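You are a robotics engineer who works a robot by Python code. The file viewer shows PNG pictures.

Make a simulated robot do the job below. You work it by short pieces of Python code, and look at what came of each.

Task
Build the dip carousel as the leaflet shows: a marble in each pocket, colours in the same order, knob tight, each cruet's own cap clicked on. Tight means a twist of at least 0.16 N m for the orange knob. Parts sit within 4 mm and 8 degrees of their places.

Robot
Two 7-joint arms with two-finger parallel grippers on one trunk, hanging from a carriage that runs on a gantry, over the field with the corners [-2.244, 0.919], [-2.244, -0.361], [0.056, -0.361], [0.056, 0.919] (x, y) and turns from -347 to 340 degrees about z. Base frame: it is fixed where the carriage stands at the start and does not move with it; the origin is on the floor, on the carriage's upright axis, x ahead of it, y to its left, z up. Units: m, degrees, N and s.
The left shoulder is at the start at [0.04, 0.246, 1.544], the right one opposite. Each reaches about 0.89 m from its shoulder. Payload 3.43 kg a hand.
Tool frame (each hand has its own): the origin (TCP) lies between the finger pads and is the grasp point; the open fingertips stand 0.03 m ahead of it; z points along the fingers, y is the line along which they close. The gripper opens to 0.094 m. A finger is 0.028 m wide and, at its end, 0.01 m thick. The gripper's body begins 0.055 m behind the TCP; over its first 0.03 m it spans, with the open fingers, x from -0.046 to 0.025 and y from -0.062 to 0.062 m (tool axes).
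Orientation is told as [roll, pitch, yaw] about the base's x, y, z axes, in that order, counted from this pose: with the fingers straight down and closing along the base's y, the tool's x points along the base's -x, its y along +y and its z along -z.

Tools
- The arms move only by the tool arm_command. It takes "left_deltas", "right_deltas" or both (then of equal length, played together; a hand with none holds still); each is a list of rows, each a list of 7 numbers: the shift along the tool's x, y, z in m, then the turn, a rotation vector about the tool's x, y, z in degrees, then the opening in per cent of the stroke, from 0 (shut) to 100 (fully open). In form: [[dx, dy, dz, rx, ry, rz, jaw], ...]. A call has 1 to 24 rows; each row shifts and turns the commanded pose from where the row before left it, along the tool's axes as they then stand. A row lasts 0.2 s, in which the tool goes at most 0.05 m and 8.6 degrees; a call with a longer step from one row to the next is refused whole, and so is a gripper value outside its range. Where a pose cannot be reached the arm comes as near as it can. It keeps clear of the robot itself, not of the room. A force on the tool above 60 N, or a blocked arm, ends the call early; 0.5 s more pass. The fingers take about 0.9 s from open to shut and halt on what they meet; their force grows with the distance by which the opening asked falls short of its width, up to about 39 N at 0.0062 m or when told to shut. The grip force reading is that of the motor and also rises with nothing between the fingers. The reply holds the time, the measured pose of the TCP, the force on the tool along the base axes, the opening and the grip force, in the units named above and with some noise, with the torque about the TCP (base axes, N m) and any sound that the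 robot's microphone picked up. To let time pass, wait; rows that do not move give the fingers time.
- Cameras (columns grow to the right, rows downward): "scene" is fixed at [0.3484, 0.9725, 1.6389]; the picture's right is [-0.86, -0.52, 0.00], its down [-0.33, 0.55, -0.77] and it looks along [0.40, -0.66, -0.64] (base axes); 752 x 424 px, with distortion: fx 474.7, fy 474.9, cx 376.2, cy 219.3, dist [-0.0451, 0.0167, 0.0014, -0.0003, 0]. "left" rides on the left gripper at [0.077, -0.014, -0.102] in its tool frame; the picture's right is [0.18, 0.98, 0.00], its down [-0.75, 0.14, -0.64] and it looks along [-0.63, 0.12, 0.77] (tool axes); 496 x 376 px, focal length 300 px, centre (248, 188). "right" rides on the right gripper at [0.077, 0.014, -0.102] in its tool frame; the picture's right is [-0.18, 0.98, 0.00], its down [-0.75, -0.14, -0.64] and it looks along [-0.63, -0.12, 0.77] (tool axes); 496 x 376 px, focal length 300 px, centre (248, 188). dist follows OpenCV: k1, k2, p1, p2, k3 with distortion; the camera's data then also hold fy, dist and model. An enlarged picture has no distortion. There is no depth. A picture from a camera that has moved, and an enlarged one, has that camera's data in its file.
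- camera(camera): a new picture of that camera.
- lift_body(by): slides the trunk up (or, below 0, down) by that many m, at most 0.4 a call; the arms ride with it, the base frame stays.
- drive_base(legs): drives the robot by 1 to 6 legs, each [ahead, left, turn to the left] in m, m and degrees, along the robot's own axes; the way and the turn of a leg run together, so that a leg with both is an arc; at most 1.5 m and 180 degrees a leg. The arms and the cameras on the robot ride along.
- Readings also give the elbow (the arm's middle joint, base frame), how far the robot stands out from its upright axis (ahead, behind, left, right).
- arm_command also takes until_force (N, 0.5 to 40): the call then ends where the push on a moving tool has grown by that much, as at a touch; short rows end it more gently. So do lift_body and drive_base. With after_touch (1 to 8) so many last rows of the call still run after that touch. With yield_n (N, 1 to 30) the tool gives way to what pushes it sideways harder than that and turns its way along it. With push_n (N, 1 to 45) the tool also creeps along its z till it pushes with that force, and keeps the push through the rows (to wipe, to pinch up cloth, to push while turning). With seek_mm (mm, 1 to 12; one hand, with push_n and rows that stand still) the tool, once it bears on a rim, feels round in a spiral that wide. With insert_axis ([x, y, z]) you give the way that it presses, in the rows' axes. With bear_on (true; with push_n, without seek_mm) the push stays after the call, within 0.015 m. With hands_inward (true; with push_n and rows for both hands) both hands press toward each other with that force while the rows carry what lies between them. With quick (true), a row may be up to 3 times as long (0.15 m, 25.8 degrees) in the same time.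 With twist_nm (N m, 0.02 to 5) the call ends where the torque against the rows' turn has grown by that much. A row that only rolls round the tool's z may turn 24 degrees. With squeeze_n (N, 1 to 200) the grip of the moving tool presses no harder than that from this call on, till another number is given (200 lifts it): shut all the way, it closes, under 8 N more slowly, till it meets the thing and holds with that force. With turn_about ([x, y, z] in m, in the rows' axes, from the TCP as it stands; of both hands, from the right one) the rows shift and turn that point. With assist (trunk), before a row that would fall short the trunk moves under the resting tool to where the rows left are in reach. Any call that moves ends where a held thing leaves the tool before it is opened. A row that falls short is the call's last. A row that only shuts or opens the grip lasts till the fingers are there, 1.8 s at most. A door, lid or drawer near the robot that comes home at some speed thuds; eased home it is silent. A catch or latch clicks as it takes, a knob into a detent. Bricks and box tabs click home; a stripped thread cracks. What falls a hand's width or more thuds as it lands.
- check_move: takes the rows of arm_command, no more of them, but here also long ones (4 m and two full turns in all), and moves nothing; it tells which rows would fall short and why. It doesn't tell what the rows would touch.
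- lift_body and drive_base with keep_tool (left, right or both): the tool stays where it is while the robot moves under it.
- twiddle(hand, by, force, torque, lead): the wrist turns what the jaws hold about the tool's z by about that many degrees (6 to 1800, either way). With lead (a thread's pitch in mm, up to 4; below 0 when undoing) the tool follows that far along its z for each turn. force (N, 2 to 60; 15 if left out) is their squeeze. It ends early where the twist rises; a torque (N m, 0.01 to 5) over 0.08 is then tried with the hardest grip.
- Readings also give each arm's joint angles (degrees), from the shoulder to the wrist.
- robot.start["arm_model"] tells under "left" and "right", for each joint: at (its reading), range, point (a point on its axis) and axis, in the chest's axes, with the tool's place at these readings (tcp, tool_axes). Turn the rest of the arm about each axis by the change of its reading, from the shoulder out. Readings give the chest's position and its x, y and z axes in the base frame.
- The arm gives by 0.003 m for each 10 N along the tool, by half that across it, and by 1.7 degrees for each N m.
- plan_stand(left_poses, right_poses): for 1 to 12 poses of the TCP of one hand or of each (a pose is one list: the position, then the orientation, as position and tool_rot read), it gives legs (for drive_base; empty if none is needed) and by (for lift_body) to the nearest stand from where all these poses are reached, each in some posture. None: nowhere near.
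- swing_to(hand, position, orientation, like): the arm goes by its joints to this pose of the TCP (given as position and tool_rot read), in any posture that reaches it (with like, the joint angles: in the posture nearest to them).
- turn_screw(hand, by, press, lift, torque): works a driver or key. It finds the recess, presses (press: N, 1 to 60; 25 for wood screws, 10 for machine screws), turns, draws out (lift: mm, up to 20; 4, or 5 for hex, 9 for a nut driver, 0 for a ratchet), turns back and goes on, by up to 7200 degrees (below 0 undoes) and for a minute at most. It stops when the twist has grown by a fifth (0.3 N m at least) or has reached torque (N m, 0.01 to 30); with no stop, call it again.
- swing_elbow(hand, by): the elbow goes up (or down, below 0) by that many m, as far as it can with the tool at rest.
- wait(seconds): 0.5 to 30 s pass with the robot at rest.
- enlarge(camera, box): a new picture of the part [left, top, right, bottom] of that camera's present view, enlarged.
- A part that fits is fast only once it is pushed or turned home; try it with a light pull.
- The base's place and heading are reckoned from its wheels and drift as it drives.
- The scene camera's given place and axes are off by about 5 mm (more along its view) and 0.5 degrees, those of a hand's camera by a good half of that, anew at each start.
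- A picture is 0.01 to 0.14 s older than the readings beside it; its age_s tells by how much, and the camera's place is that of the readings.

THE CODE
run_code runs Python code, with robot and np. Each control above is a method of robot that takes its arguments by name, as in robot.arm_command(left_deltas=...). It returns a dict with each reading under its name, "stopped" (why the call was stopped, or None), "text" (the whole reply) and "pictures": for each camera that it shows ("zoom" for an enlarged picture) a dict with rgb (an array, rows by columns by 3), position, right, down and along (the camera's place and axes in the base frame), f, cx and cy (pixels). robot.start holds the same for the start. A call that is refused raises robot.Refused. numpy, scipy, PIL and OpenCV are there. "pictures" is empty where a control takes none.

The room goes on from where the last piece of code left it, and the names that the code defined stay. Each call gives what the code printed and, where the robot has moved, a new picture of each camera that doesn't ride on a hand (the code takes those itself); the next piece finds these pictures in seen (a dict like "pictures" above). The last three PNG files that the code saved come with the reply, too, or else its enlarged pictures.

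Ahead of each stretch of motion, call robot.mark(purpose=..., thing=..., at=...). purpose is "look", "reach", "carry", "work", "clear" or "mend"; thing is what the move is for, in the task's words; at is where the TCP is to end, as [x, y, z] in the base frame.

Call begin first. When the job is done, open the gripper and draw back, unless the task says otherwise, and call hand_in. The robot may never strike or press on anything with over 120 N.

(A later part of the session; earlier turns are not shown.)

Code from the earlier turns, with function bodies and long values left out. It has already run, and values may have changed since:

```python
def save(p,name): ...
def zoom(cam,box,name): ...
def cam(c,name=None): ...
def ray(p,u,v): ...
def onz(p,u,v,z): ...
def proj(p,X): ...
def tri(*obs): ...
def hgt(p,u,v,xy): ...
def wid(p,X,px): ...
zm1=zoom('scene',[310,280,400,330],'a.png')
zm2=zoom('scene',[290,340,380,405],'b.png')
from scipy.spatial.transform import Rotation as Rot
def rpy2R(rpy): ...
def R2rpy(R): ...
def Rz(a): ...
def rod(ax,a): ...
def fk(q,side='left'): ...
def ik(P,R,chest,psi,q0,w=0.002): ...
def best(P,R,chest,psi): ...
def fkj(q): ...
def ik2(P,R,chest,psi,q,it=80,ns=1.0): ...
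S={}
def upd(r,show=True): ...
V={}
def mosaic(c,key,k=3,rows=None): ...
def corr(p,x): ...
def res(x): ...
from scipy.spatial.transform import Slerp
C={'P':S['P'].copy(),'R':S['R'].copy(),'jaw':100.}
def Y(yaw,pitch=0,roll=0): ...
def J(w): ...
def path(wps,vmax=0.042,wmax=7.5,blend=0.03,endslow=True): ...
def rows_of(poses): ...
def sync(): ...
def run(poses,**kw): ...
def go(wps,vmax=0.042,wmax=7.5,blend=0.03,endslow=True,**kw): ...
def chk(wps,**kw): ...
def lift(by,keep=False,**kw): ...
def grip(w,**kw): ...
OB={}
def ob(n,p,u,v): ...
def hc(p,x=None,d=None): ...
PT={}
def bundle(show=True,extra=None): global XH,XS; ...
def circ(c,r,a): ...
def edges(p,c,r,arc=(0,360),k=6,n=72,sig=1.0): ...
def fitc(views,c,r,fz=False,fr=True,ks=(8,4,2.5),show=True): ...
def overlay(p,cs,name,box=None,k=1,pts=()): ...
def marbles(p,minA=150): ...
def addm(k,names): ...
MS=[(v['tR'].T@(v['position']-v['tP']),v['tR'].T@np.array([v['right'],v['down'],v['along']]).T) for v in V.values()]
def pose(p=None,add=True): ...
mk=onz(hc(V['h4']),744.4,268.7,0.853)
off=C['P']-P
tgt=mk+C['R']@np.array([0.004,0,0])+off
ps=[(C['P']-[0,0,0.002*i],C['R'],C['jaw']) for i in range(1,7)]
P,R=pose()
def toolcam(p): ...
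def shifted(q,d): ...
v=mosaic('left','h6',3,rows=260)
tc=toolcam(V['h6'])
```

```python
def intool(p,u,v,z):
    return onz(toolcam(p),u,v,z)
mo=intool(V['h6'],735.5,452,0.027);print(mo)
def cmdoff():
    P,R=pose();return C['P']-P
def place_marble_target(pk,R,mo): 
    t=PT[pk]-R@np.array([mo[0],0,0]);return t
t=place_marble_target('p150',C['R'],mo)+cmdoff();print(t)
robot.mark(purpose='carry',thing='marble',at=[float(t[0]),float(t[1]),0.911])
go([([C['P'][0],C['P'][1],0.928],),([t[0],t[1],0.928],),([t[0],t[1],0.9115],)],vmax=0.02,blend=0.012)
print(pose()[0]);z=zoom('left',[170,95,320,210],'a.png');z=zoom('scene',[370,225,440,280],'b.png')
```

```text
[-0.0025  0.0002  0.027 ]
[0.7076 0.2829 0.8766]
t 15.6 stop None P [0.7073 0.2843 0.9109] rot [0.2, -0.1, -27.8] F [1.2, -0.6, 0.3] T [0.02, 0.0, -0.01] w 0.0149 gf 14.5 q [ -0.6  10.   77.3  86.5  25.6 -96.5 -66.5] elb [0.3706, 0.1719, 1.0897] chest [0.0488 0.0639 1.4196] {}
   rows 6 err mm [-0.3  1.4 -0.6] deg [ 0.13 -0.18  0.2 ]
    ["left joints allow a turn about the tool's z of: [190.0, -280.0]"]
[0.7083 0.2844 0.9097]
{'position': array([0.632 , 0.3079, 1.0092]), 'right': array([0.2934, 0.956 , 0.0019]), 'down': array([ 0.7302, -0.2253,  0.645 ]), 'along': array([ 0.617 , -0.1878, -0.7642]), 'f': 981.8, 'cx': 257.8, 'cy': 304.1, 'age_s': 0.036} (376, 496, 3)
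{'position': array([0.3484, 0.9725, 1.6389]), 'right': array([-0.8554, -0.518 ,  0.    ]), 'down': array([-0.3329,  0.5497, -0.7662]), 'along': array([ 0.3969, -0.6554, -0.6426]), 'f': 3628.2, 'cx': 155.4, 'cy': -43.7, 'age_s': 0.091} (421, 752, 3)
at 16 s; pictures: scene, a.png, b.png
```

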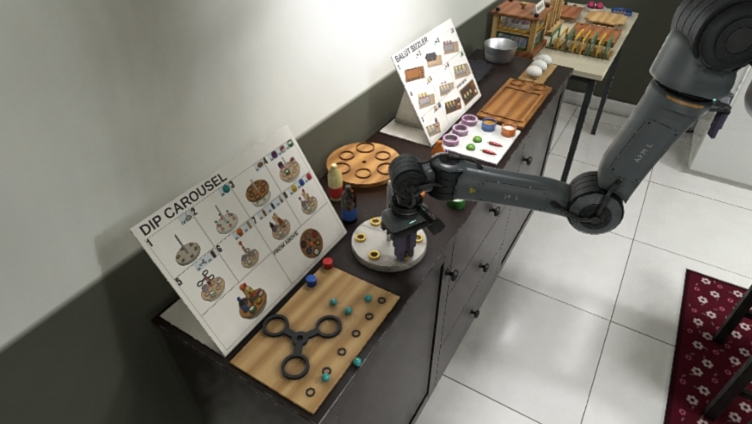

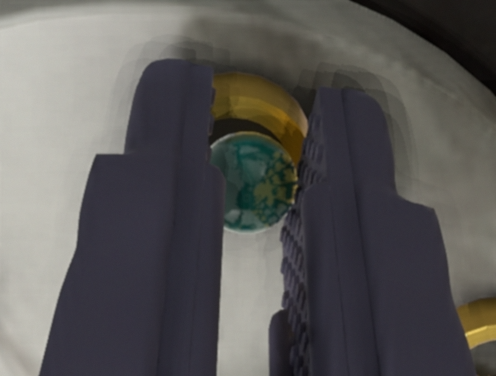

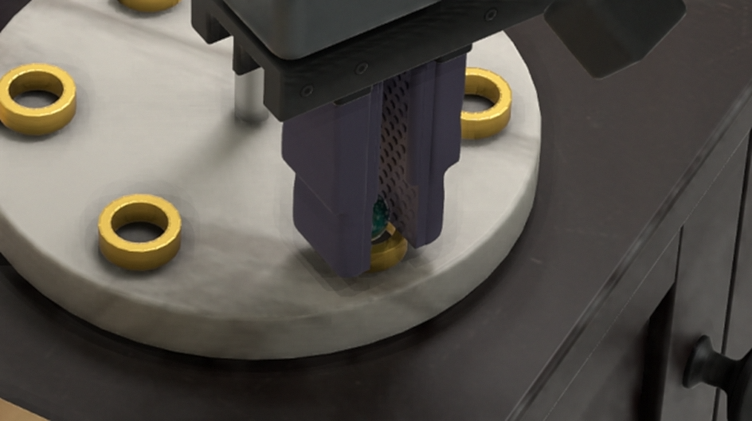

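```python
def boxpts(x,y,z,st=0.006):
    g=[np.linspace(a,b,max(2,int(np.ceil(abs(b-a)/st))+1)) for a,b in (x,y,z)];G=np.stack(np.meshgrid(*g,indexing='ij'),-1)
    m=np.ones(G.shape[:3],bool);m[1:-1,1:-1,1:-1]=False;return G[m]
def cylpts(r,z0,z1):
    a=np.linspace(0,2*np.pi,36,endpoint=False);return np.array([[r*np.cos(t),r*np.sin(t),z] for t in a for z in np.linspace(z0,z1,6)])
_fix={'body':boxpts((-0.025,0.025),(-0.052,0.052),(-0.055,-0.115)),'box':boxpts((-0.046,-0.02),(-0.03,0.03),(-0.065,-0.12)),
      'flange':np.r_[cylpts(0.036,-0.11,-0.15),cylpts(0.052,-0.155,-0.225)],'cam':np.r_[boxpts((0.057,0.10),(-0.034,0.006),(-0.082,-0.125)),boxpts((0.03,0.07),(-0.02,0.0),(-0.11,-0.14))]}
def handpts(w):
    d=dict(_fix);h=w/2
    f=np.r_[boxpts((-0.014,0.014),(h,h+0.010),(0.031,0.005),.004),boxpts((-0.016,0.016),(h,h+0.016),(0.005,-0.055),.005),boxpts((-0.016,0.016),(h,h+0.018),(-0.055,-0.085))]
    d['fingers']=np.r_[f,f*[1,-1,1]];return d
POST=np.array([0.7677,0.2471])
OBS={'post':(*POST,0.006,1.042),'gold':(0.7771,0.1214,0.012,0.919),'bcr':(0.9038,0.2127,0.0195,0.935),'bcrn':(0.9038,0.2127,0.009,0.957),'ycr':(0.8048,-0.0986,0.0195,0.935),'ycrn':(0.8048,-0.0986,0.009,0.957),'rcr':(0.985,0.157,0.0195,0.935),'rcrn':(0.985,0.157,0.009,0.957),'brown':(0.84,-0.0162,0.012,0.9),'knob':(0.7915,0.0509,0.018,0.88)}
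def clear(poses,w=None,skip=(),lim=0.03):
    res={};prev=(C['P'],C['R'],C['jaw'])
    for i,(p,r,j) in enumerate(poses):
        for t in (0.5,1):
            P=prev[0]*(1-t)+p*t;R=Slerp([0,1],Rot.from_matrix([prev[1],r]))(t).as_matrix()
            for n,X in handpts(w if w is not None else j/100*0.094).items():
                X=X@R.T+P
                for o,(x,y,rr,zt_) in OBS.items():
                    if o in skip: continue
                    dh=np.hypot(X[:,0]-x,X[:,1]-y)-rr;dz=X[:,2]-zt_;d=np.where((dh>0)&(dz>0),np.hypot(dh,dz),np.maximum(dh,dz)).min()
                    if d<res.get((o,n),(lim,))[0]:res[(o,n)]=(round(d,4),i)
                m=(X[:,1]>0.25)&(X[:,1]<0.70)&(X[:,2]<1.12)
                if m.any():
                    d=((0.881+(X[m,2]-0.85)*0.59-X[m,0])*0.861).min()
                    if d<res.get(('leaflet',n),(lim,))[0]:res[('leaflet',n)]=(round(d,4),i)
        prev=(p,r,j)
    print('clear',{f'{a}/{b}':(float(v[0]),v[1]) for (a,b),v in res.items()});return min([v[0] for v in res.values()]+[lim])
def safe(wps,w=None,skip=(),minc=0.004,**kw):
    pk={k:kw.pop(k) for k in ('vmax','wmax','blend','endslow') if k in kw};ps=path(wps,**pk)
    c=clear(ps,w,skip);st=int(np.ceil(len(ps)/24));t=robot.check_move(left_deltas=rows_of(ps[::-1][::st][::-1]))['text']
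    if c<minc or not t.startswith('every row'): raise RuntimeError(f'not run: {c} {t}')
    return run(ps,**kw)
robot.mark(purpose='clear',thing='marble',at=[float(C['P'][0]),float(C['P'][1]),0.94])
grip(0.032)
m=PT['m3']
robot.mark(purpose='reach',thing='marble',at=[float(m[0]),float(m[1]),0.89])
safe([([C['P'][0],C['P'][1],0.942],),([m[0],m[1],0.935],Y(-55))],blend=0.02)
v=mosaic('left','h7',3,rows=260);v['tP'],v['tR']=pose(v);save(v,'a.png');print(v['tP'])
z=zoom('scene',[345,210,435,280],'b.png')
```

```text
t 16.6 stop None P [0.7076 0.2843 0.9108] rot [-0.2, 0.0, -27.8] F [-0.3, 0.6, 0.6] T [0.0, -0.01, 0.01] w 0.0312 gf 0.0 q [ -0.6  10.3  77.3  86.1  25.6 -96.9 -66.5] elb [0.3679, 0.1705, 1.0946] chest [0.0488 0.0639 1.4196] {}
   rows 1 err mm [-0.   1.4 -0.7] deg [-0.18  0.09  0.2 ]
    ["left joints allow a turn about the tool's z of: [190.0, -280.0]"]
clear {'post/box': (0.018, 0), 'post/flange': (0.0281, 0)}
t 18.3 stop None P [0.7167 0.4222 0.9353] rot [-0.1, -0.1, -55.0] F [-0.2, 0.5, -0.8] T [0.0, -0.04, 0.01] w 0.0312 gf 0.1 q [ -3.3  21.7  97.1  74.1   6.8 -96.1 -94.2] elb [0.4177, 0.2168, 1.1175] chest [0.0488 0.0639 1.4196] {}
   rows 6 err mm [-1.8  0.3  0.3] deg [-0.14  0.02 -0.  ]
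    ["left joints allow a turn about the tool's z of: [160.0, -330.0]"]
[0.7177 0.4219 0.9343]
{'position': array([0.3484, 0.9725, 1.6389]), 'right': array([-0.8554, -0.518 ,  0.    ]), 'down': array([-0.3329,  0.5497, -0.7662]), 'along': array([ 0.3969, -0.6554, -0.6426]), 'f': 2849.8, 'cx': 292.9, 'cy': 55.9, 'age_s': 0.08} (421, 752, 3)
at 18 s; pictures: scene, a.png, b.png
```

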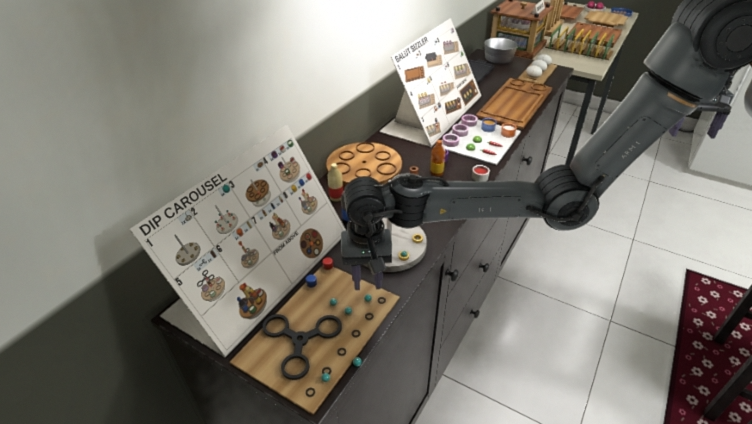

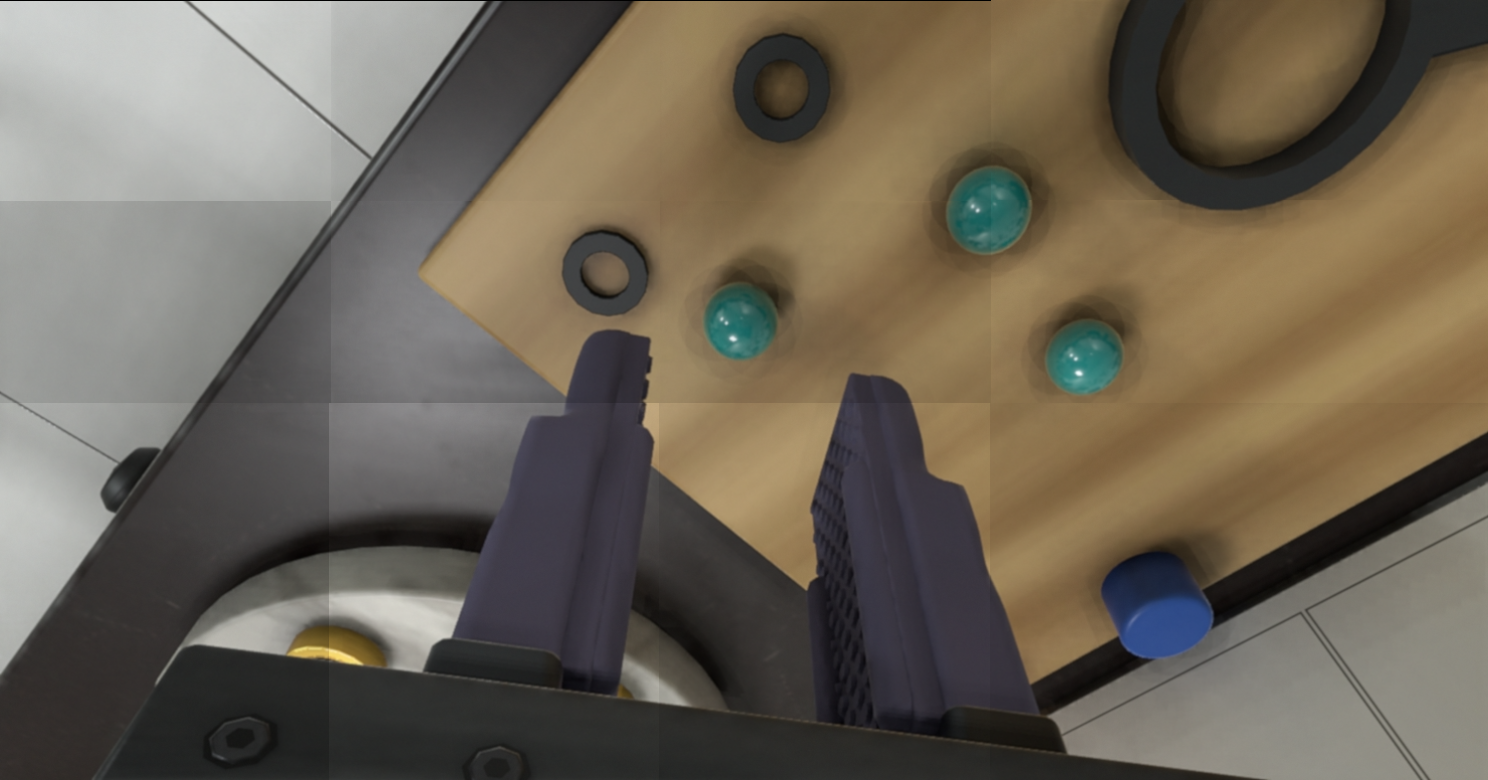

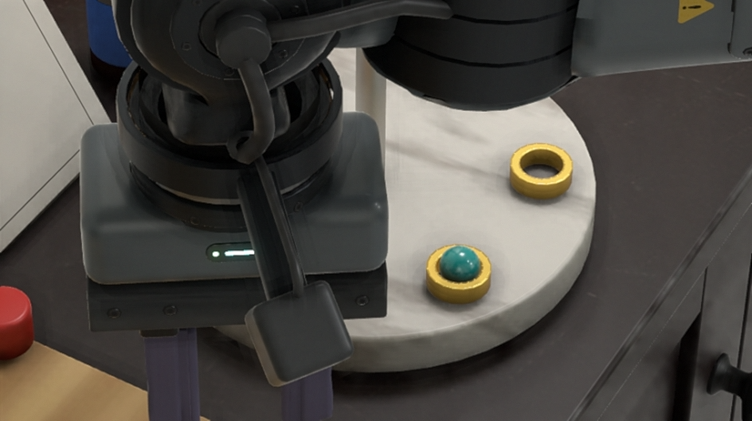

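```python
addm('h7',['m1','m2','m3']);ob('w1','h7',605,273);ob('w2','h7',782,88);ob('bcap','h7',1165,624)
def pick_marble(n,v,zm=0.863,zg=0.8900,dx=0.0):
    p,u,vv=OB[n][-1];m=onz(hc(v),u,vv,zm);t=m+(C['P']-v['tP'])+C['R']@np.array([dx,0,0]);print(n,m,PT[n])
    go([([t[0],t[1],zg+0.015],),([t[0],t[1],zg],)],vmax=0.02)
    r=grip(0,squeeze_n=15)
    z=robot.enlarge(camera='left',box=[200,110,300,185])['pictures']['zoom'];P,R=pose(z);save(z,'c.png')
    ms=marbles(z,1500);b=min(ms,key=lambda a:np.hypot(a[0]-235,a[1]-180));mo=intool(z,b[0],b[1],P[2]-zm);print('in tool',mo,'P',P)
    assert 0.012<r['left_gripper_width']<0.018
    return mo
def put_marble(pk,yaw,mo,via=(),zc=0.938):
    R=Y(yaw);t=place_marble_target(pk,R,mo)
    robot.mark(purpose='carry',thing='marble',at=[float(t[0]),float(t[1]),0.912])
    safe([([C['P'][0],C['P'][1],zc],)]+list(via)+[([t[0],t[1],zc-0.003],R),([t[0],t[1],0.9125],)],w=0.015,blend=0.02,vmax=0.036)
    z=robot.enlarge(camera='left',box=[170,95,320,210])['pictures']['zoom'];P,R=pose(z);print('P',P,'want',t)
    overlay(z,[(PT[pk],0.0122),(PT[pk],0.008)],'a.png',k=1.5);return z
mo=pick_marble('m3',V['h7'])
z=put_marble('p90',-82,mo)
```

```text
m1 [1083.3  359.7] pred [1085.3  362.6] dia 0.014
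m2 [988.3 211.2] pred [990.6 215.1] dia 0.0142
m3 [738.8 324.2] pred [740.8 327.1] dia 0.0139
m3 [0.7177 0.4221 0.863 ] [0.7185 0.4219 0.8629]
t 19.4 stop None P [0.7177 0.4218 0.8898] rot [-0.1, 0.0, -54.9] F [0.6, -0.1, -0.5] T [0.0, -0.04, 0.0] w 0.0312 gf 0.0 q [ -2.8  22.2  97.8  66.2   5.9 -88.7 -93.9] elb [0.4182, 0.2192, 1.1207] chest [0.0487 0.0639 1.4196] {}
   rows 4 err mm [-0.8 -0.4 -0.2] deg [-0.06  0.08  0.1 ]
    ["left joints allow a turn about the tool's z of: [210.0, -360.0]"]
t 20.8 stop None P [0.7179 0.4218 0.89  ] rot [0.0, -0.1, -54.9] F [-0.3, -0.7, 0.8] T [0.02, 0.02, 0.0] w 0.0148 gf 11.4 q [ -2.8  22.2  97.8  66.3   5.9 -88.6 -93.9] elb [0.4182, 0.2192, 1.1207] chest [0.0488 0.0639 1.4196] {}
   rows 1 err mm [-0.6 -0.4  0. ] deg [-0.08 -0.06  0.1 ]
    ["left joints allow a turn about the tool's z of: [210.0, -360.0]"]
in tool [-0.0014  0.0014  0.0276] P [0.7178 0.4209 0.8906]
clear {'post/box': (0.0174, 5), 'post/flange': (0.0279, 5)}
t 22.7 stop None P [0.7669 0.3173 0.9104] rot [-0.1, 0.0, -81.8] F [0.3, 0.5, 0.0] T [0.01, 0.02, 0.03] w 0.0143 gf 15.0 q [  1.7  21.   85.4  71.6  -3.6 -92.6 -99.7] elb [0.4276, 0.1879, 1.1166] chest [0.0488 0.0638 1.4196] {}
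   rows 7 err mm [-0.3  0.3 -2.1] deg [-0.01  0.1   0.2 ]
    ["left joints allow a turn about the tool's z of: [200.0, -360.0]"]
P [0.7661 0.3166 0.9117] want [0.7672 0.317  0.8777]
at 23 s; pictures: scene, c.png, a.png
```

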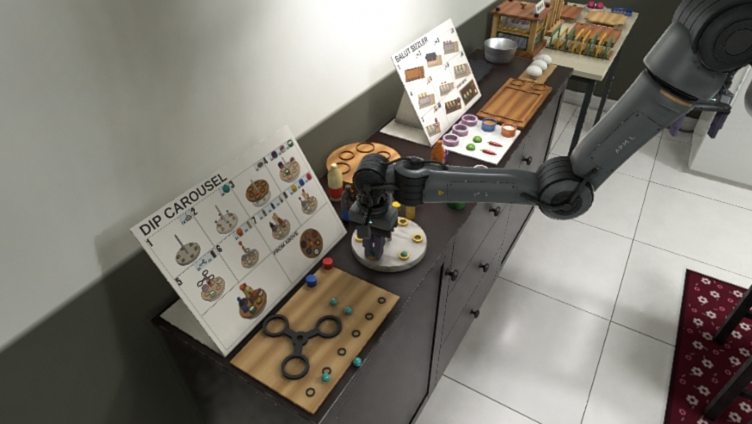

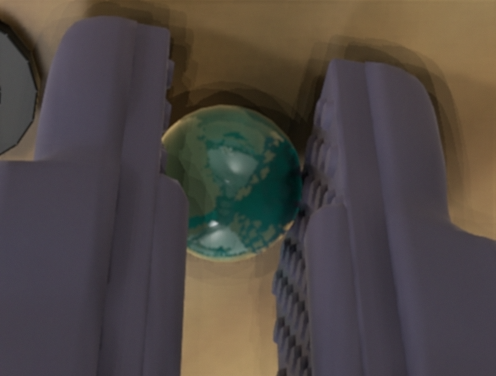

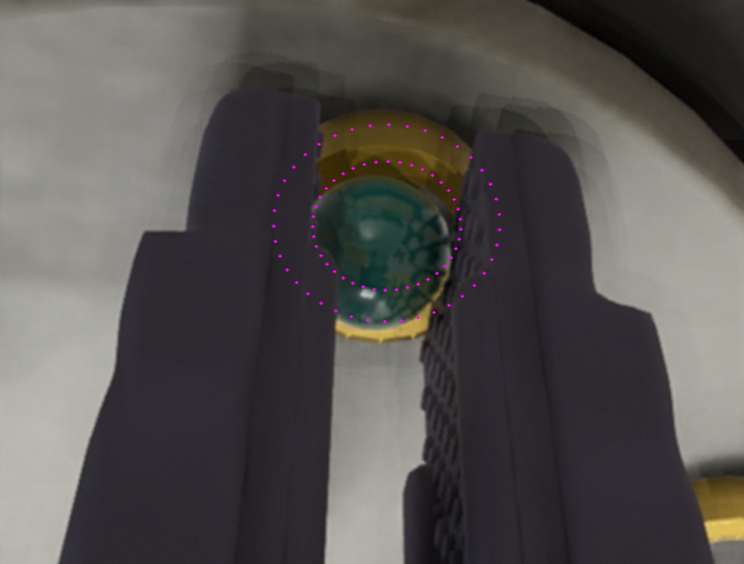

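```python
def view(key,box=None,name=None):
    if box is None: v=mosaic('left',key,3,rows=260)
    else: v=robot.enlarge(camera='left',box=box)['pictures']['zoom'];V[key]=v
    v['tP'],v['tR']=pose(v)
    if name: save(v,name)
    return v
def release_marble(key):
    robot.mark(purpose='clear',thing='marble',at=[float(C['P'][0]),float(C['P'][1]),0.94])
    grip(0.032);return view(key,[170,95,320,210],'b.png')
def hover_marble(n,yaw,key,via=(),z=0.935,dxy=(0,0)):
    m=PT[n]
    robot.mark(purpose='reach',thing='marble',at=[float(m[0]),float(m[1]),0.89])
    safe([([C['P'][0],C['P'][1],0.942],)]+list(via)+[([m[0]+dxy[0],m[1]+dxy[1],z],Y(yaw))],blend=0.02)
    return view(key,None,'a.png')
release_marble('k90')
v=hover_marble('m1',-110,'h8')
```

```text
t 23.4 stop None P [0.7669 0.3172 0.9103] rot [-0.1, 0.0, -81.8] F [0.1, 0.7, -1.2] T [-0.02, -0.01, -0.07] w 0.0316 gf 0.1 q [  1.7  21.   85.4  71.6  -3.5 -92.6 -99.7] elb [0.4276, 0.1879, 1.1166] chest [0.0488 0.0639 1.4196] {}
   rows 1 err mm [-0.3  0.2 -2.2] deg [-0.01  0.1   0.2 ]
    ["left joints allow a turn about the tool's z of: [200.0, -360.0]"]
clear {'post/box': (0.0176, 0), 'post/flange': (0.0282, 0)}
t 25.3 stop None P [0.7744 0.4702 0.9346] rot [0.1, -0.2, -109.7] F [0.3, -0.1, 0.2] T [0.02, 0.01, -0.01] w 0.0316 gf 0.0 q [  -9.    37.6  103.5   48.5  -16.   -87.  -130.2] elb [0.4741, 0.2769, 1.1771] chest [0.0487 0.0638 1.4202] {}
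   rows 6 err mm [-1.   1.4 -0.4] deg [-0.22 -0.03  0.3 ]
    ["left joints allow a turn about the tool's z of: [100.0, -360.0]"]
at 25 s; pictures: scene, b.png, a.png
```

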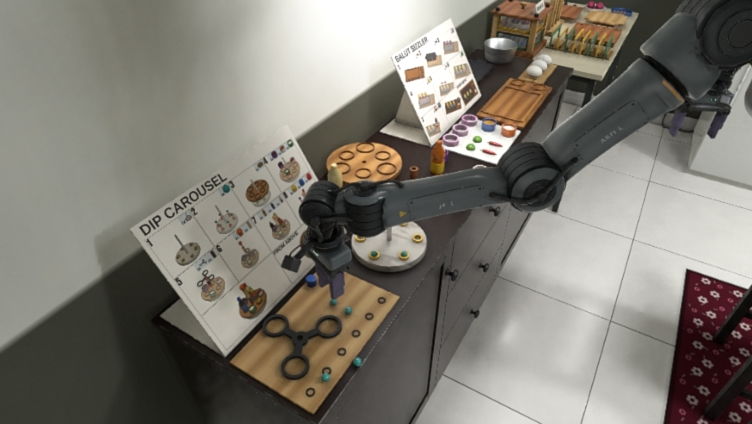

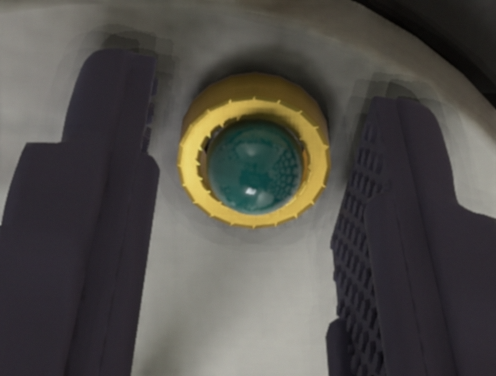

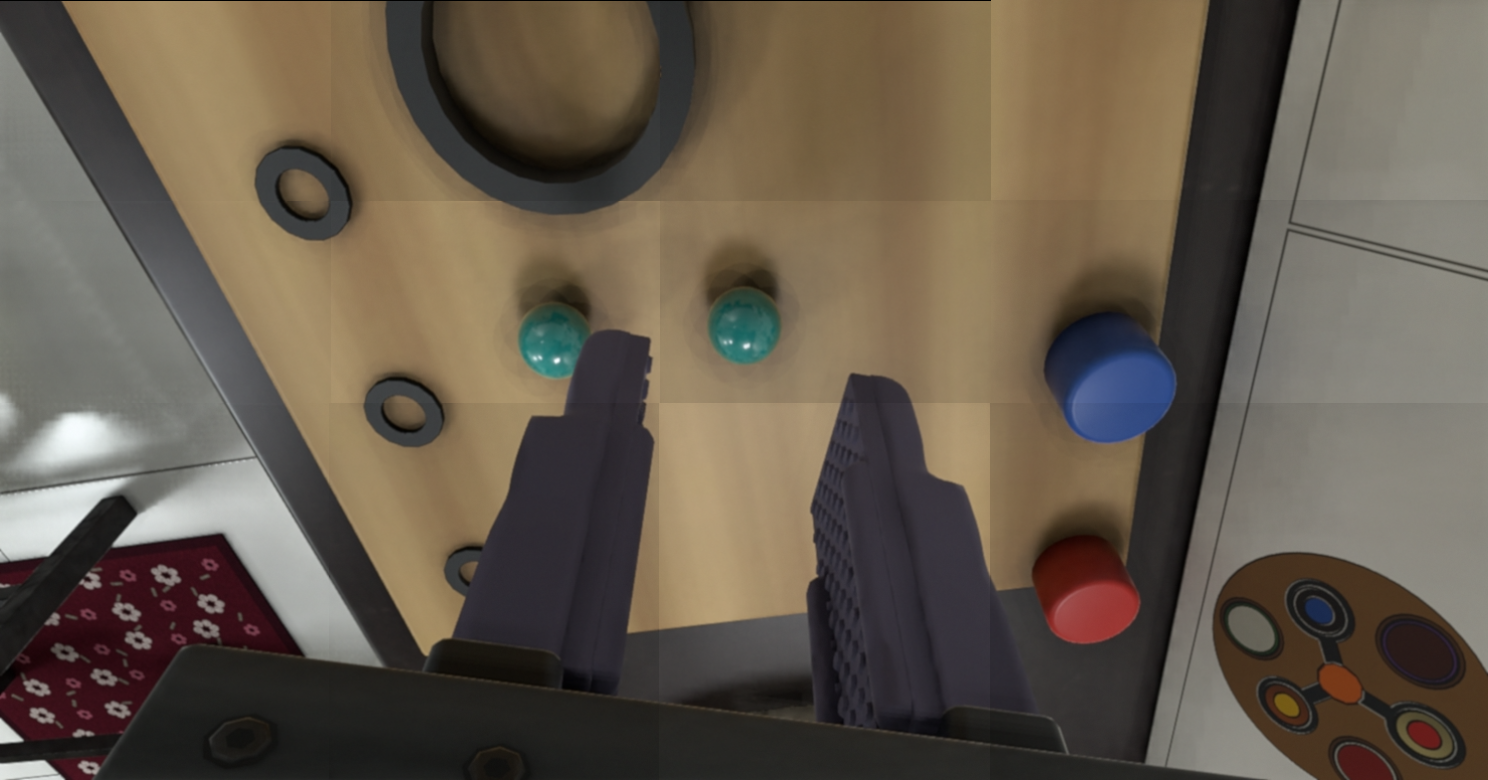

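```python
OB['m1']=[(zm1,194,186),(V['h3'],1304,271),(V['h7'],1085,356.5),(V['h8'],744.5,325)]
OB['m2']=[(zm1,319.5,258),(V['h3'],1325,156),(V['h7'],989,210),(V['h8'],555,340)]
OB['m3']=[(zm1,484,152),(V['h3'],1168,151),(V['h4'],1369,307),(V['h7'],741,321)]
ob('p90','k90',254,162);ob('w2','h8',404,412);ob('bcap','h8',1119,395);ob('rcap','h8',1092,610)
bundle()
```

```text
XS [ 0.0057  0.003   0.001   0.4123 -0.3238  0.0154] XH [ 0.0007  0.0011 -0.005   0.125   0.0862 -0.1703] rms 0.43
knob [0.7914 0.0511 0.8784] [0.4, 0.3, 1.0, 1.4]
brown [ 0.8398 -0.0159  0.8954] [0.4, 0.5]
white [ 0.6857 -0.1354  0.8741] [0.3, 0.4]
ycr [ 0.8049 -0.0982  0.9503] [0.9, 1.2, 1.5]
r180 [0.9174 0.0015 0.8809] [1.0, 1.0]
r120 [0.9621 0.0552 0.881 ] [0.9, 2.0, 1.6]
r240 [ 0.963  -0.0532  0.8804] [0.0, 0.0]
bcorner [ 0.6676 -0.2202  0.8526] [0.3, 0.5]
lcorner [ 0.8808 -0.2144  0.8521] [1.2, 2.6, 0.8]
gold [0.7768 0.1216 0.9169] [0.3, 0.4]
ycap [0.8224 0.1143 0.8638] [0.1, 0.1]
bcr [0.9033 0.213  0.9558] [0.5, 0.6]
tip [0.7674 0.2471 1.0409] [0.2, 0.3]
p270 [0.7674 0.1788 0.8767] [0.1, 0.1]
p330 [0.8261 0.2128 0.8769] [0.5, 0.6]
p30 [0.8263 0.2805 0.8774] [0.6, 0.7]
hole [ 0.9947 -0.0003  0.8756] [2.1, 1.7]
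r60 [1.0389 0.0651 0.8728] [0.2, 0.2]
l1corner [0.8808 0.2609 0.8519] [0.7, 0.7]
m1 [0.7745 0.4694 0.863 ] [0.2, 0.6, 0.4, 0.3]
m2 [0.7346 0.4723 0.8631] [0.3, 0.6, 0.6, 0.3]
m3 [0.7178 0.4225 0.863 ] [0.8, 0.6, 1.0, 0.4]
m6 [0.6707 0.2898 0.8568] [1.0, 0.2, 0.4, 0.3]
p150 [0.7085 0.2814 0.8785] [0.5, 0.3, 0.2]
p210 [0.708  0.214  0.8782] [0.5, 0.6]
p90 [0.7668 0.3155 0.879 ] [2.4, 1.5, 0.9]
rcap [0.8499 0.383  0.8706] [1.3, 2.7, 1.4, 1.3]
bcap [0.8507 0.4447 0.8701] [0.8, 0.9, 2.4, 1.4, 1.1]
green [0.6981 0.0046 0.867 ] [1.0, 1.3]
w1 [0.6927 0.4074 0.856 ] [0.7, 0.4, 0.2, 0.3, 0.2]
w2 [0.6928 0.4574 0.8562] [0.9, 0.3, 0.3, 0.2]
[[ 0.0003  0.0002 -0.0001  0.0411 -0.0535 -0.0225]
 [-0.0002  0.      0.     -0.0205  0.059   0.0006]
 [-0.     -0.0004  0.0003 -0.0631 -0.0218  0.0687]
 [-0.0005  0.0005  0.0004  0.0379 -0.0118  0.0104]
 [ 0.     -0.0003 -0.0002 -0.0123  0.0036 -0.0189]
 [ 0.      0.     -0.      0.     -0.     -0.    ]
 [ 0.0002 -0.0004 -0.     -0.0206 -0.005  -0.0284]
 [-0.0003  0.0007 -0.0004  0.039   0.017  -0.0023]
 [ 0.0004 -0.0003 -0.     -0.0051 -0.0154  0.0095]]
at 25 s; pictures: none, as the robot has not moved
```

```python
def pick_marble(n,v,uv,zm=0.863,zg=0.8900,dx=0.0):
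    m=onz(hc(v),*uv,zm);t=m+(C['P']-v['tP'])+C['R']@np.array([dx,0,0]);print(n,m,PT[n])
    go([([t[0],t[1],zg+0.015],),([t[0],t[1],zg],)],vmax=0.02)
    r=grip(0,squeeze_n=15)
    z=robot.enlarge(camera='left',box=[200,110,300,185])['pictures']['zoom'];P,R=pose(z);save(z,'c.png')
    mo=R.T@(m-P);print('in tool',mo,'P',P)
    assert 0.012<r['left_gripper_width']<0.018
    return mo
for k in ('p30','p90','p150','p210','p270','p330'): print(k,PT[k])
mo=pick_marble('m1',V['h8'],(744.5,325))
z=put_marble('p30',-135,mo)
```

```text
p30 [0.8263 0.2805 0.8774]
p90 [0.7668 0.3155 0.879 ]
p150 [0.7085 0.2814 0.8785]
p210 [0.708  0.214  0.8782]
p270 [0.7674 0.1788 0.8767]
p330 [0.8261 0.2128 0.8769]
m1 [0.774  0.4697 0.863 ] [0.7745 0.4694 0.863 ]
t 26.6 stop None P [0.7762 0.4697 0.8892] rot [0.1, -0.1, -109.6] F [0.7, 0.2, 0.2] T [0.02, -0.02, 0.0] w 0.0316 gf 0.0 q [ -10.8   41.   101.6   35.   -13.9  -76.7 -130.7] elb [0.4865, 0.286, 1.1893] chest [0.0488 0.0639 1.4202] {}
   rows 4 err mm [-0.   1.4 -0.8] deg [-0.13 -0.06  0.4 ]
    ["left joints allow a turn about the tool's z of: [70.0, -360.0]"]
t 28.1 stop None P [0.7755 0.4694 0.8885] rot [0.1, -0.1, -109.6] F [0.6, 0.4, 0.0] T [0.02, 0.0, 0.0] w 0.0145 gf 14.6 q [ -10.7   40.8  101.6   35.4  -14.   -76.9 -130.6] elb [0.487, 0.2857, 1.1908] chest [0.0488 0.0639 1.4202] {}
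   rows 1 err mm [-0.7  1.1 -1.5] deg [-0.13 -0.06  0.4 ]
    ["left joints allow a turn about the tool's z of: [70.0, -360.0]"]
in tool [-0.0001 -0.0014  0.0262] P [0.7754 0.4694 0.8892]
clear {'post/box': (0.0131, 7), 'post/flange': (0.0258, 7)}
t 30.4 stop None P [0.8267 0.2821 0.911 ] rot [0.1, -0.1, -134.9] F [0.8, 0.5, -0.4] T [-0.02, 0.03, 0.01] w 0.0145 gf 15.3 q [   4.1   31.6   80.6   55.5  -21.9  -87.2 -130.8] elb [0.4774, 0.2038, 1.1496] chest [0.0488 0.0639 1.4193] {}
   rows 9 err mm [ 0.3  1.6 -1.5] deg [-0.14 -0.    0.1 ]
    ["left joints allow a turn about the tool's z of: [160.0, -360.0]"]
P [0.8267 0.2829 0.9109] want [0.8264 0.2805 0.8774]
at 30 s; pictures: scene, c.png, a.png
```

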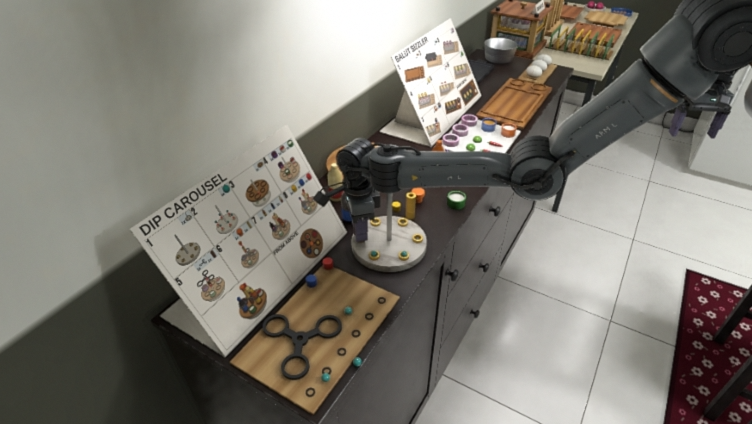

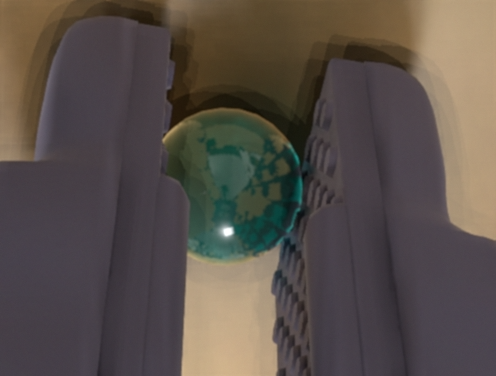

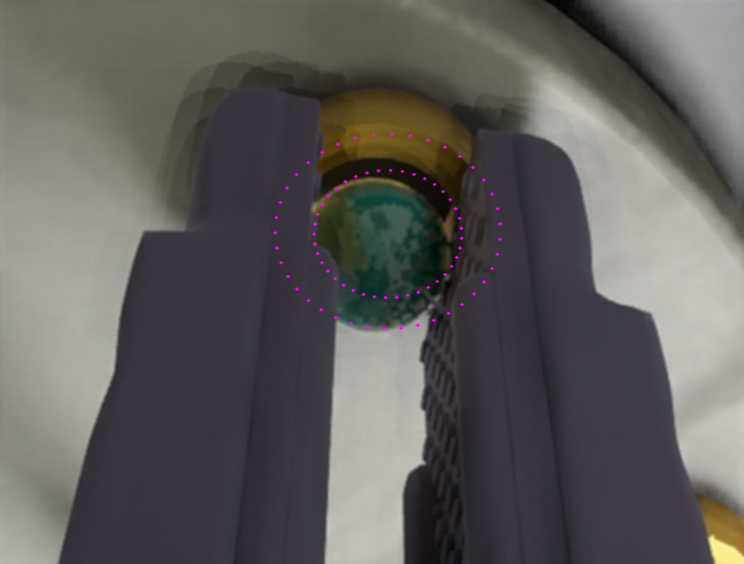

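```python
release_marble('k30')
PT['m5']=onz(hc(zm2),518.5,139,0.857);PT['m4']=onz(hc(zm2),316,241,0.863);OB['m4']=[(zm2,316,241)];OB['m5']=[(zm2,518.5,139)];print(PT['m5'],PT['m4'])
v=hover_marble('m5',0,'h9',via=[([0.80,0.36,0.945],Y(-105))],z=0.93,dxy=(-0.005,0))
```

```text
t 31.1 stop None P [0.8266 0.2821 0.911 ] rot [0.1, -0.1, -134.9] F [0.6, -0.5, 0.3] T [-0.01, -0.02, 0.0] w 0.0316 gf 0.0 q [   4.1   31.6   80.6   55.5  -21.9  -87.2 -130.8] elb [0.4774, 0.2038, 1.1496] chest [0.0488 0.0639 1.4193] {}
   rows 1 err mm [ 0.2  1.6 -1.5] deg [-0.14 -0.    0.1 ]
    ["left joints allow a turn about the tool's z of: [160.0, -360.0]"]
[0.6553 0.561  0.857 ] [0.6845 0.6217 0.863 ]
clear {'post/box': (0.0133, 0), 'post/flange': (0.0259, 0)}
t 35.6 stop None P [0.6486 0.5615 0.9267] rot [0.1, 0.0, 0.0] F [0.3, 0.8, -0.1] T [0.02, 0.0, 0.01] w 0.0316 gf 0.0 q [-12.3  29.9 113.4  57.8  27.9 -89.9 -73.7] elb [0.4314, 0.283, 1.1544] chest [0.0486 0.0638 1.4192] {}
   rows 20 err mm [-1.7  0.5 -3.3] deg [0.1 0.  0. ]
    ["left joints allow a turn about the tool's z of: [230.0, -300.0]"]
at 36 s; pictures: scene, b.png, a.png
```

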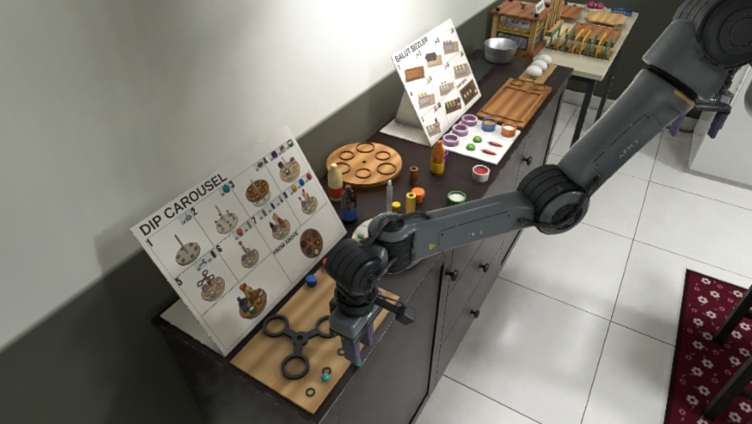

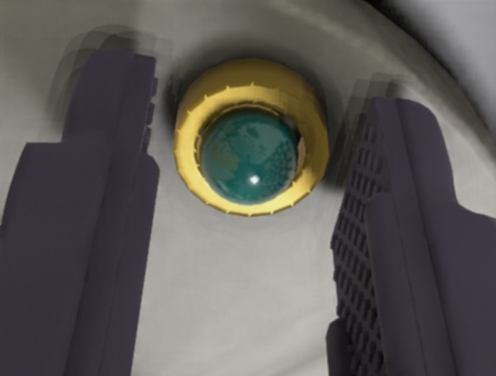

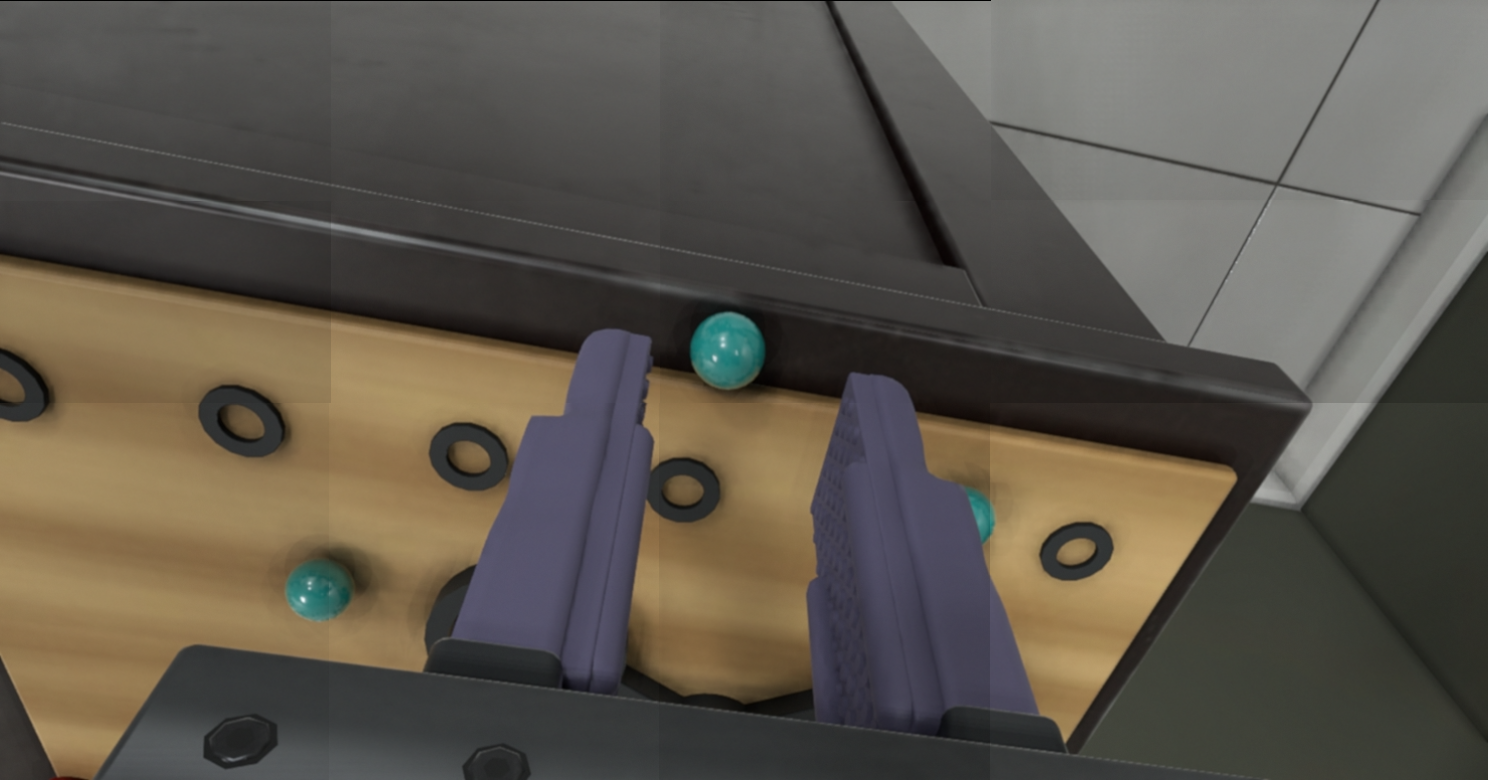

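```python
v=V['h9'];q=hc(v)
ob('p30','k30',252,150);ob('m5','h9',728,350);ob('m2','h9',320,590);ob('w2','h9',241,421)
print(tri(*[(hc(p),u,w) for p,u,w in OB['m5']]),onz(q,728,350,0.857),'board edge',onz(q,660,365,.8495),onz(q,900,408,.8495),'table edge',onz(q,700,292,.8495),v['tP'],S['P'],C['P'])
print(onz(q,320,590,.863),PT['m2'])
```

```text
(array([0.6551, 0.5611, 0.8572]), [0.0002, 0.0002]) [0.655  0.5612 0.857 ] board edge [0.6651 0.5476 0.8495] [0.6654 0.603  0.8495] table edge [0.6468 0.5536 0.8495] [0.6497 0.5626 0.9267] [0.6486 0.5615 0.9267] [0.6503 0.561  0.93  ]
[0.735  0.4726 0.863 ] [0.7346 0.4723 0.8631]
at 36 s; pictures: none, as the robot has not moved
```

```python
def meas(): 
    P,R=pose();return (P+S['P'])/2
def pick_marble(n,v,uv,zm=0.863,zg=0.8895,dx=0.0):
    m=onz(hc(v),*uv,zm);t=m+(C['P']-v['tP'])+C['R']@np.array([dx,0,0]);print(n,m,PT[n]);zg=zg+(C['P']-(v['tP']+S['P'])/2)[2]
    go([([t[0],t[1],zg+0.015],),([t[0],t[1],zg],)],vmax=0.02)
    r=grip(0,squeeze_n=15)
    z=robot.enlarge(camera='left',box=[200,110,300,185])['pictures']['zoom'];P,R=pose(z);save(z,'c.png')
    mo=R.T@(m-(P+S['P'])/2);print('in tool',mo,'P',P)
    assert 0.012<r['left_gripper_width']<0.018
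    return mo
mo=pick_marble('m5',V['h9'],(728,350),zm=0.857,zg=0.8838,dx=0.006)
```

```text
m5 [0.655  0.5612 0.857 ] [0.6553 0.561  0.857 ]
t 36.7 stop None P [0.6481 0.5586 0.8862] rot [0.1, 0.0, 0.0] F [-0.1, 0.9, 0.7] T [-0.02, 0.01, 0.0] w 0.0316 gf 0.0 q [-11.   31.1 116.4  50.3  25.  -82.2 -72.9] elb [0.4364, 0.2811, 1.1511] chest [0.0488 0.0638 1.4192] {}
   rows 4 err mm [-1.5 -0.9 -0.9] deg [0.1 0.  0. ]
    ["left joints allow a turn about the tool's z of: [250.0, -290.0]"]
t 38.2 stop None P [0.648  0.5587 0.8863] rot [0.1, 0.0, 0.0] F [0.3, -0.7, 0.2] T [-0.01, 0.02, 0.03] w 0.0145 gf 14.9 q [-11.   31.1 116.4  50.3  25.  -82.2 -72.9] elb [0.4364, 0.2811, 1.1511] chest [0.0488 0.0639 1.4192] {}
   rows 1 err mm [-1.6 -0.8 -0.8] deg [0.1 0.  0. ]
    ["left joints allow a turn about the tool's z of: [250.0, -290.0]"]
in tool [-0.0068  0.0022  0.0295] P [0.6484 0.5591 0.8868]
at 38 s; pictures: scene, c.png
```

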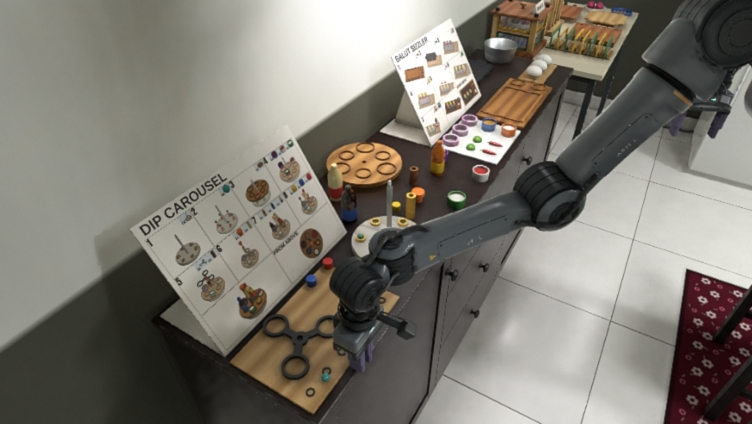

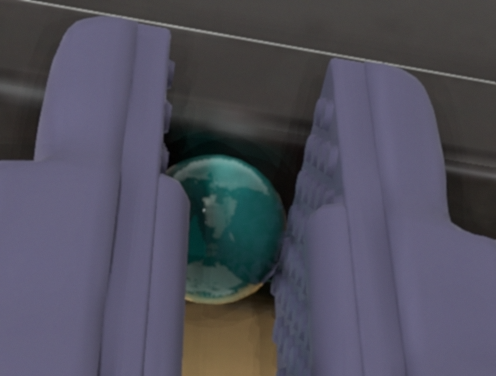

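```python
z=robot.enlarge(camera='left',box=[200,110,300,185])['pictures']['zoom'];mo=intool(z,214,229,0.029);print(mo)
def put_marble(pk,yaw,mo,via=(),zc=0.938,zp=0.9125):
    R=Y(yaw);t=place_marble_target(pk,R,mo)
    robot.mark(purpose='carry',thing='marble',at=[float(t[0]),float(t[1]),zp])
    safe([([C['P'][0],C['P'][1],zc],)]+list(via)+[([t[0],t[1],zc-0.003],R),([t[0],t[1],zp],)],w=0.015,blend=0.02,vmax=0.036)
    z=robot.enlarge(camera='left',box=[170,95,320,210])['pictures']['zoom'];P,R=pose(z);print('P',P,'want',t)
    overlay(z,[(PT[pk],0.0122),(PT[pk],0.008)],'a.png',k=1.5);return z
z=put_marble('p210',15,mo,via=[([0.68,0.42,0.94],Y(3)),([0.685,0.26,0.94],Y(12))],zp=0.9135)
```

```text
[-0.0076 -0.0003  0.029 ]
clear {'post/box': (0.0218, 11)}
t 43.4 stop None P [0.7002 0.2107 0.9113] rot [-0.2, -0.1, 14.9] F [0.3, -0.1, 0.2] T [-0.01, 0.03, 0.0] w 0.0145 gf 14.6 q [-47.4  51.3  38.3  84.2 -71.3 -23.3 132.6] elb [0.4808, 0.3673, 1.2685] chest [0.0488 0.0639 1.4193] {}
   rows 13 err mm [-0.5 -1.3 -2.2] deg [-0.17 -0.15 -0.1 ]
    ["left joints allow a turn about the tool's z of: [310.0, -40.0]"]
P [0.7012 0.2119 0.912 ] want [0.7007 0.212  0.8782]
at 43 s; pictures: scene, a.png
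```

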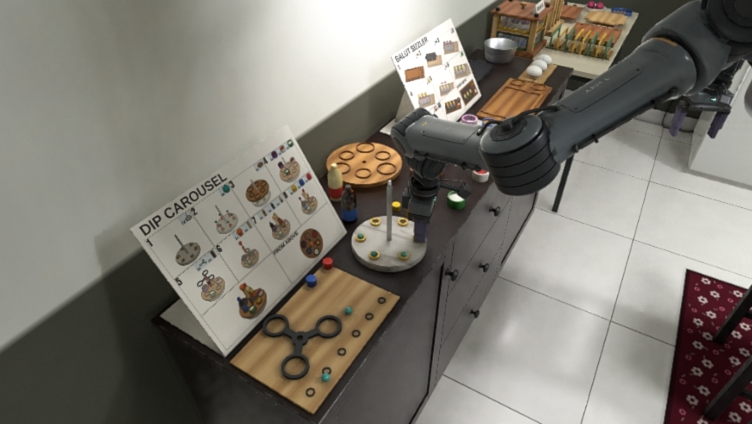

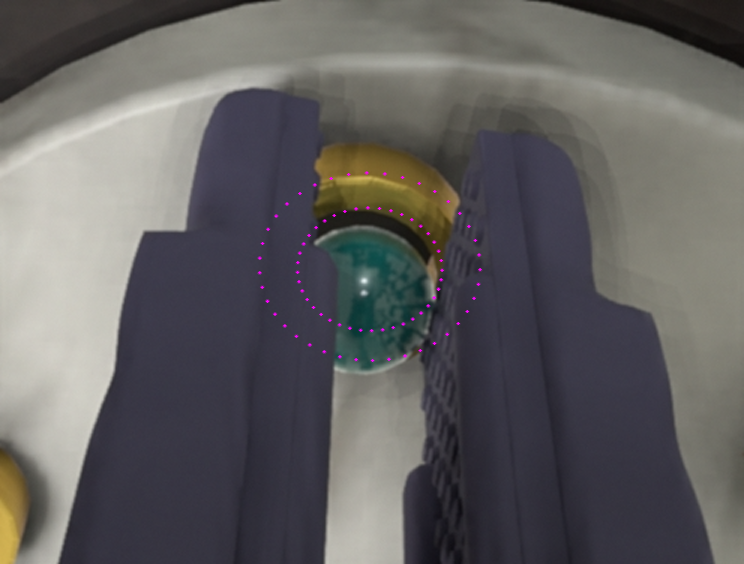

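```python
_fix['body']=boxpts((-0.025,0.025),(-0.050,0.050),(-0.055,-0.115))
release_marble('k210')
v=hover_marble('m2',20,'h10',via=[([0.685,0.29,0.944],Y(16))],z=0.935)
```

```text
t 44.2 stop None P [0.6999 0.2107 0.9111] rot [-0.2, -0.1, 14.9] F [0.1, 0.1, 0.6] T [0.03, 0.02, 0.01] w 0.0316 gf 0.1 q [-47.3  51.3  38.2  84.2 -71.3 -23.3 132.6] elb [0.4797, 0.3707, 1.2682] chest [0.0488 0.0639 1.4193] {}
   rows 1 err mm [-0.8 -1.3 -2.4] deg [-0.17 -0.15 -0.1 ]
    ["left joints allow a turn about the tool's z of: [310.0, -40.0]"]
clear {'post/box': (0.0187, 2)}
t 46.8 stop None P [0.7332 0.4716 0.9338] rot [0.1, -0.2, 20.0] F [0.7, -0.4, 0.0] T [0.02, -0.04, 0.02] w 0.0316 gf 0.1 q [-56.8  52.8  52.3  42.1 -68.9  -5.8  94.5] elb [0.4827, 0.3878, 1.3063] chest [0.0479 0.063  1.4237] {}
   rows 9 err mm [-1.4 -0.7 -1.2] deg [ 0.16 -0.15  0.  ]
    ["left joints allow a turn about the tool's z of: [270.0, -290.0]"]
at 47 s; pictures: scene, b.png, a.png
```

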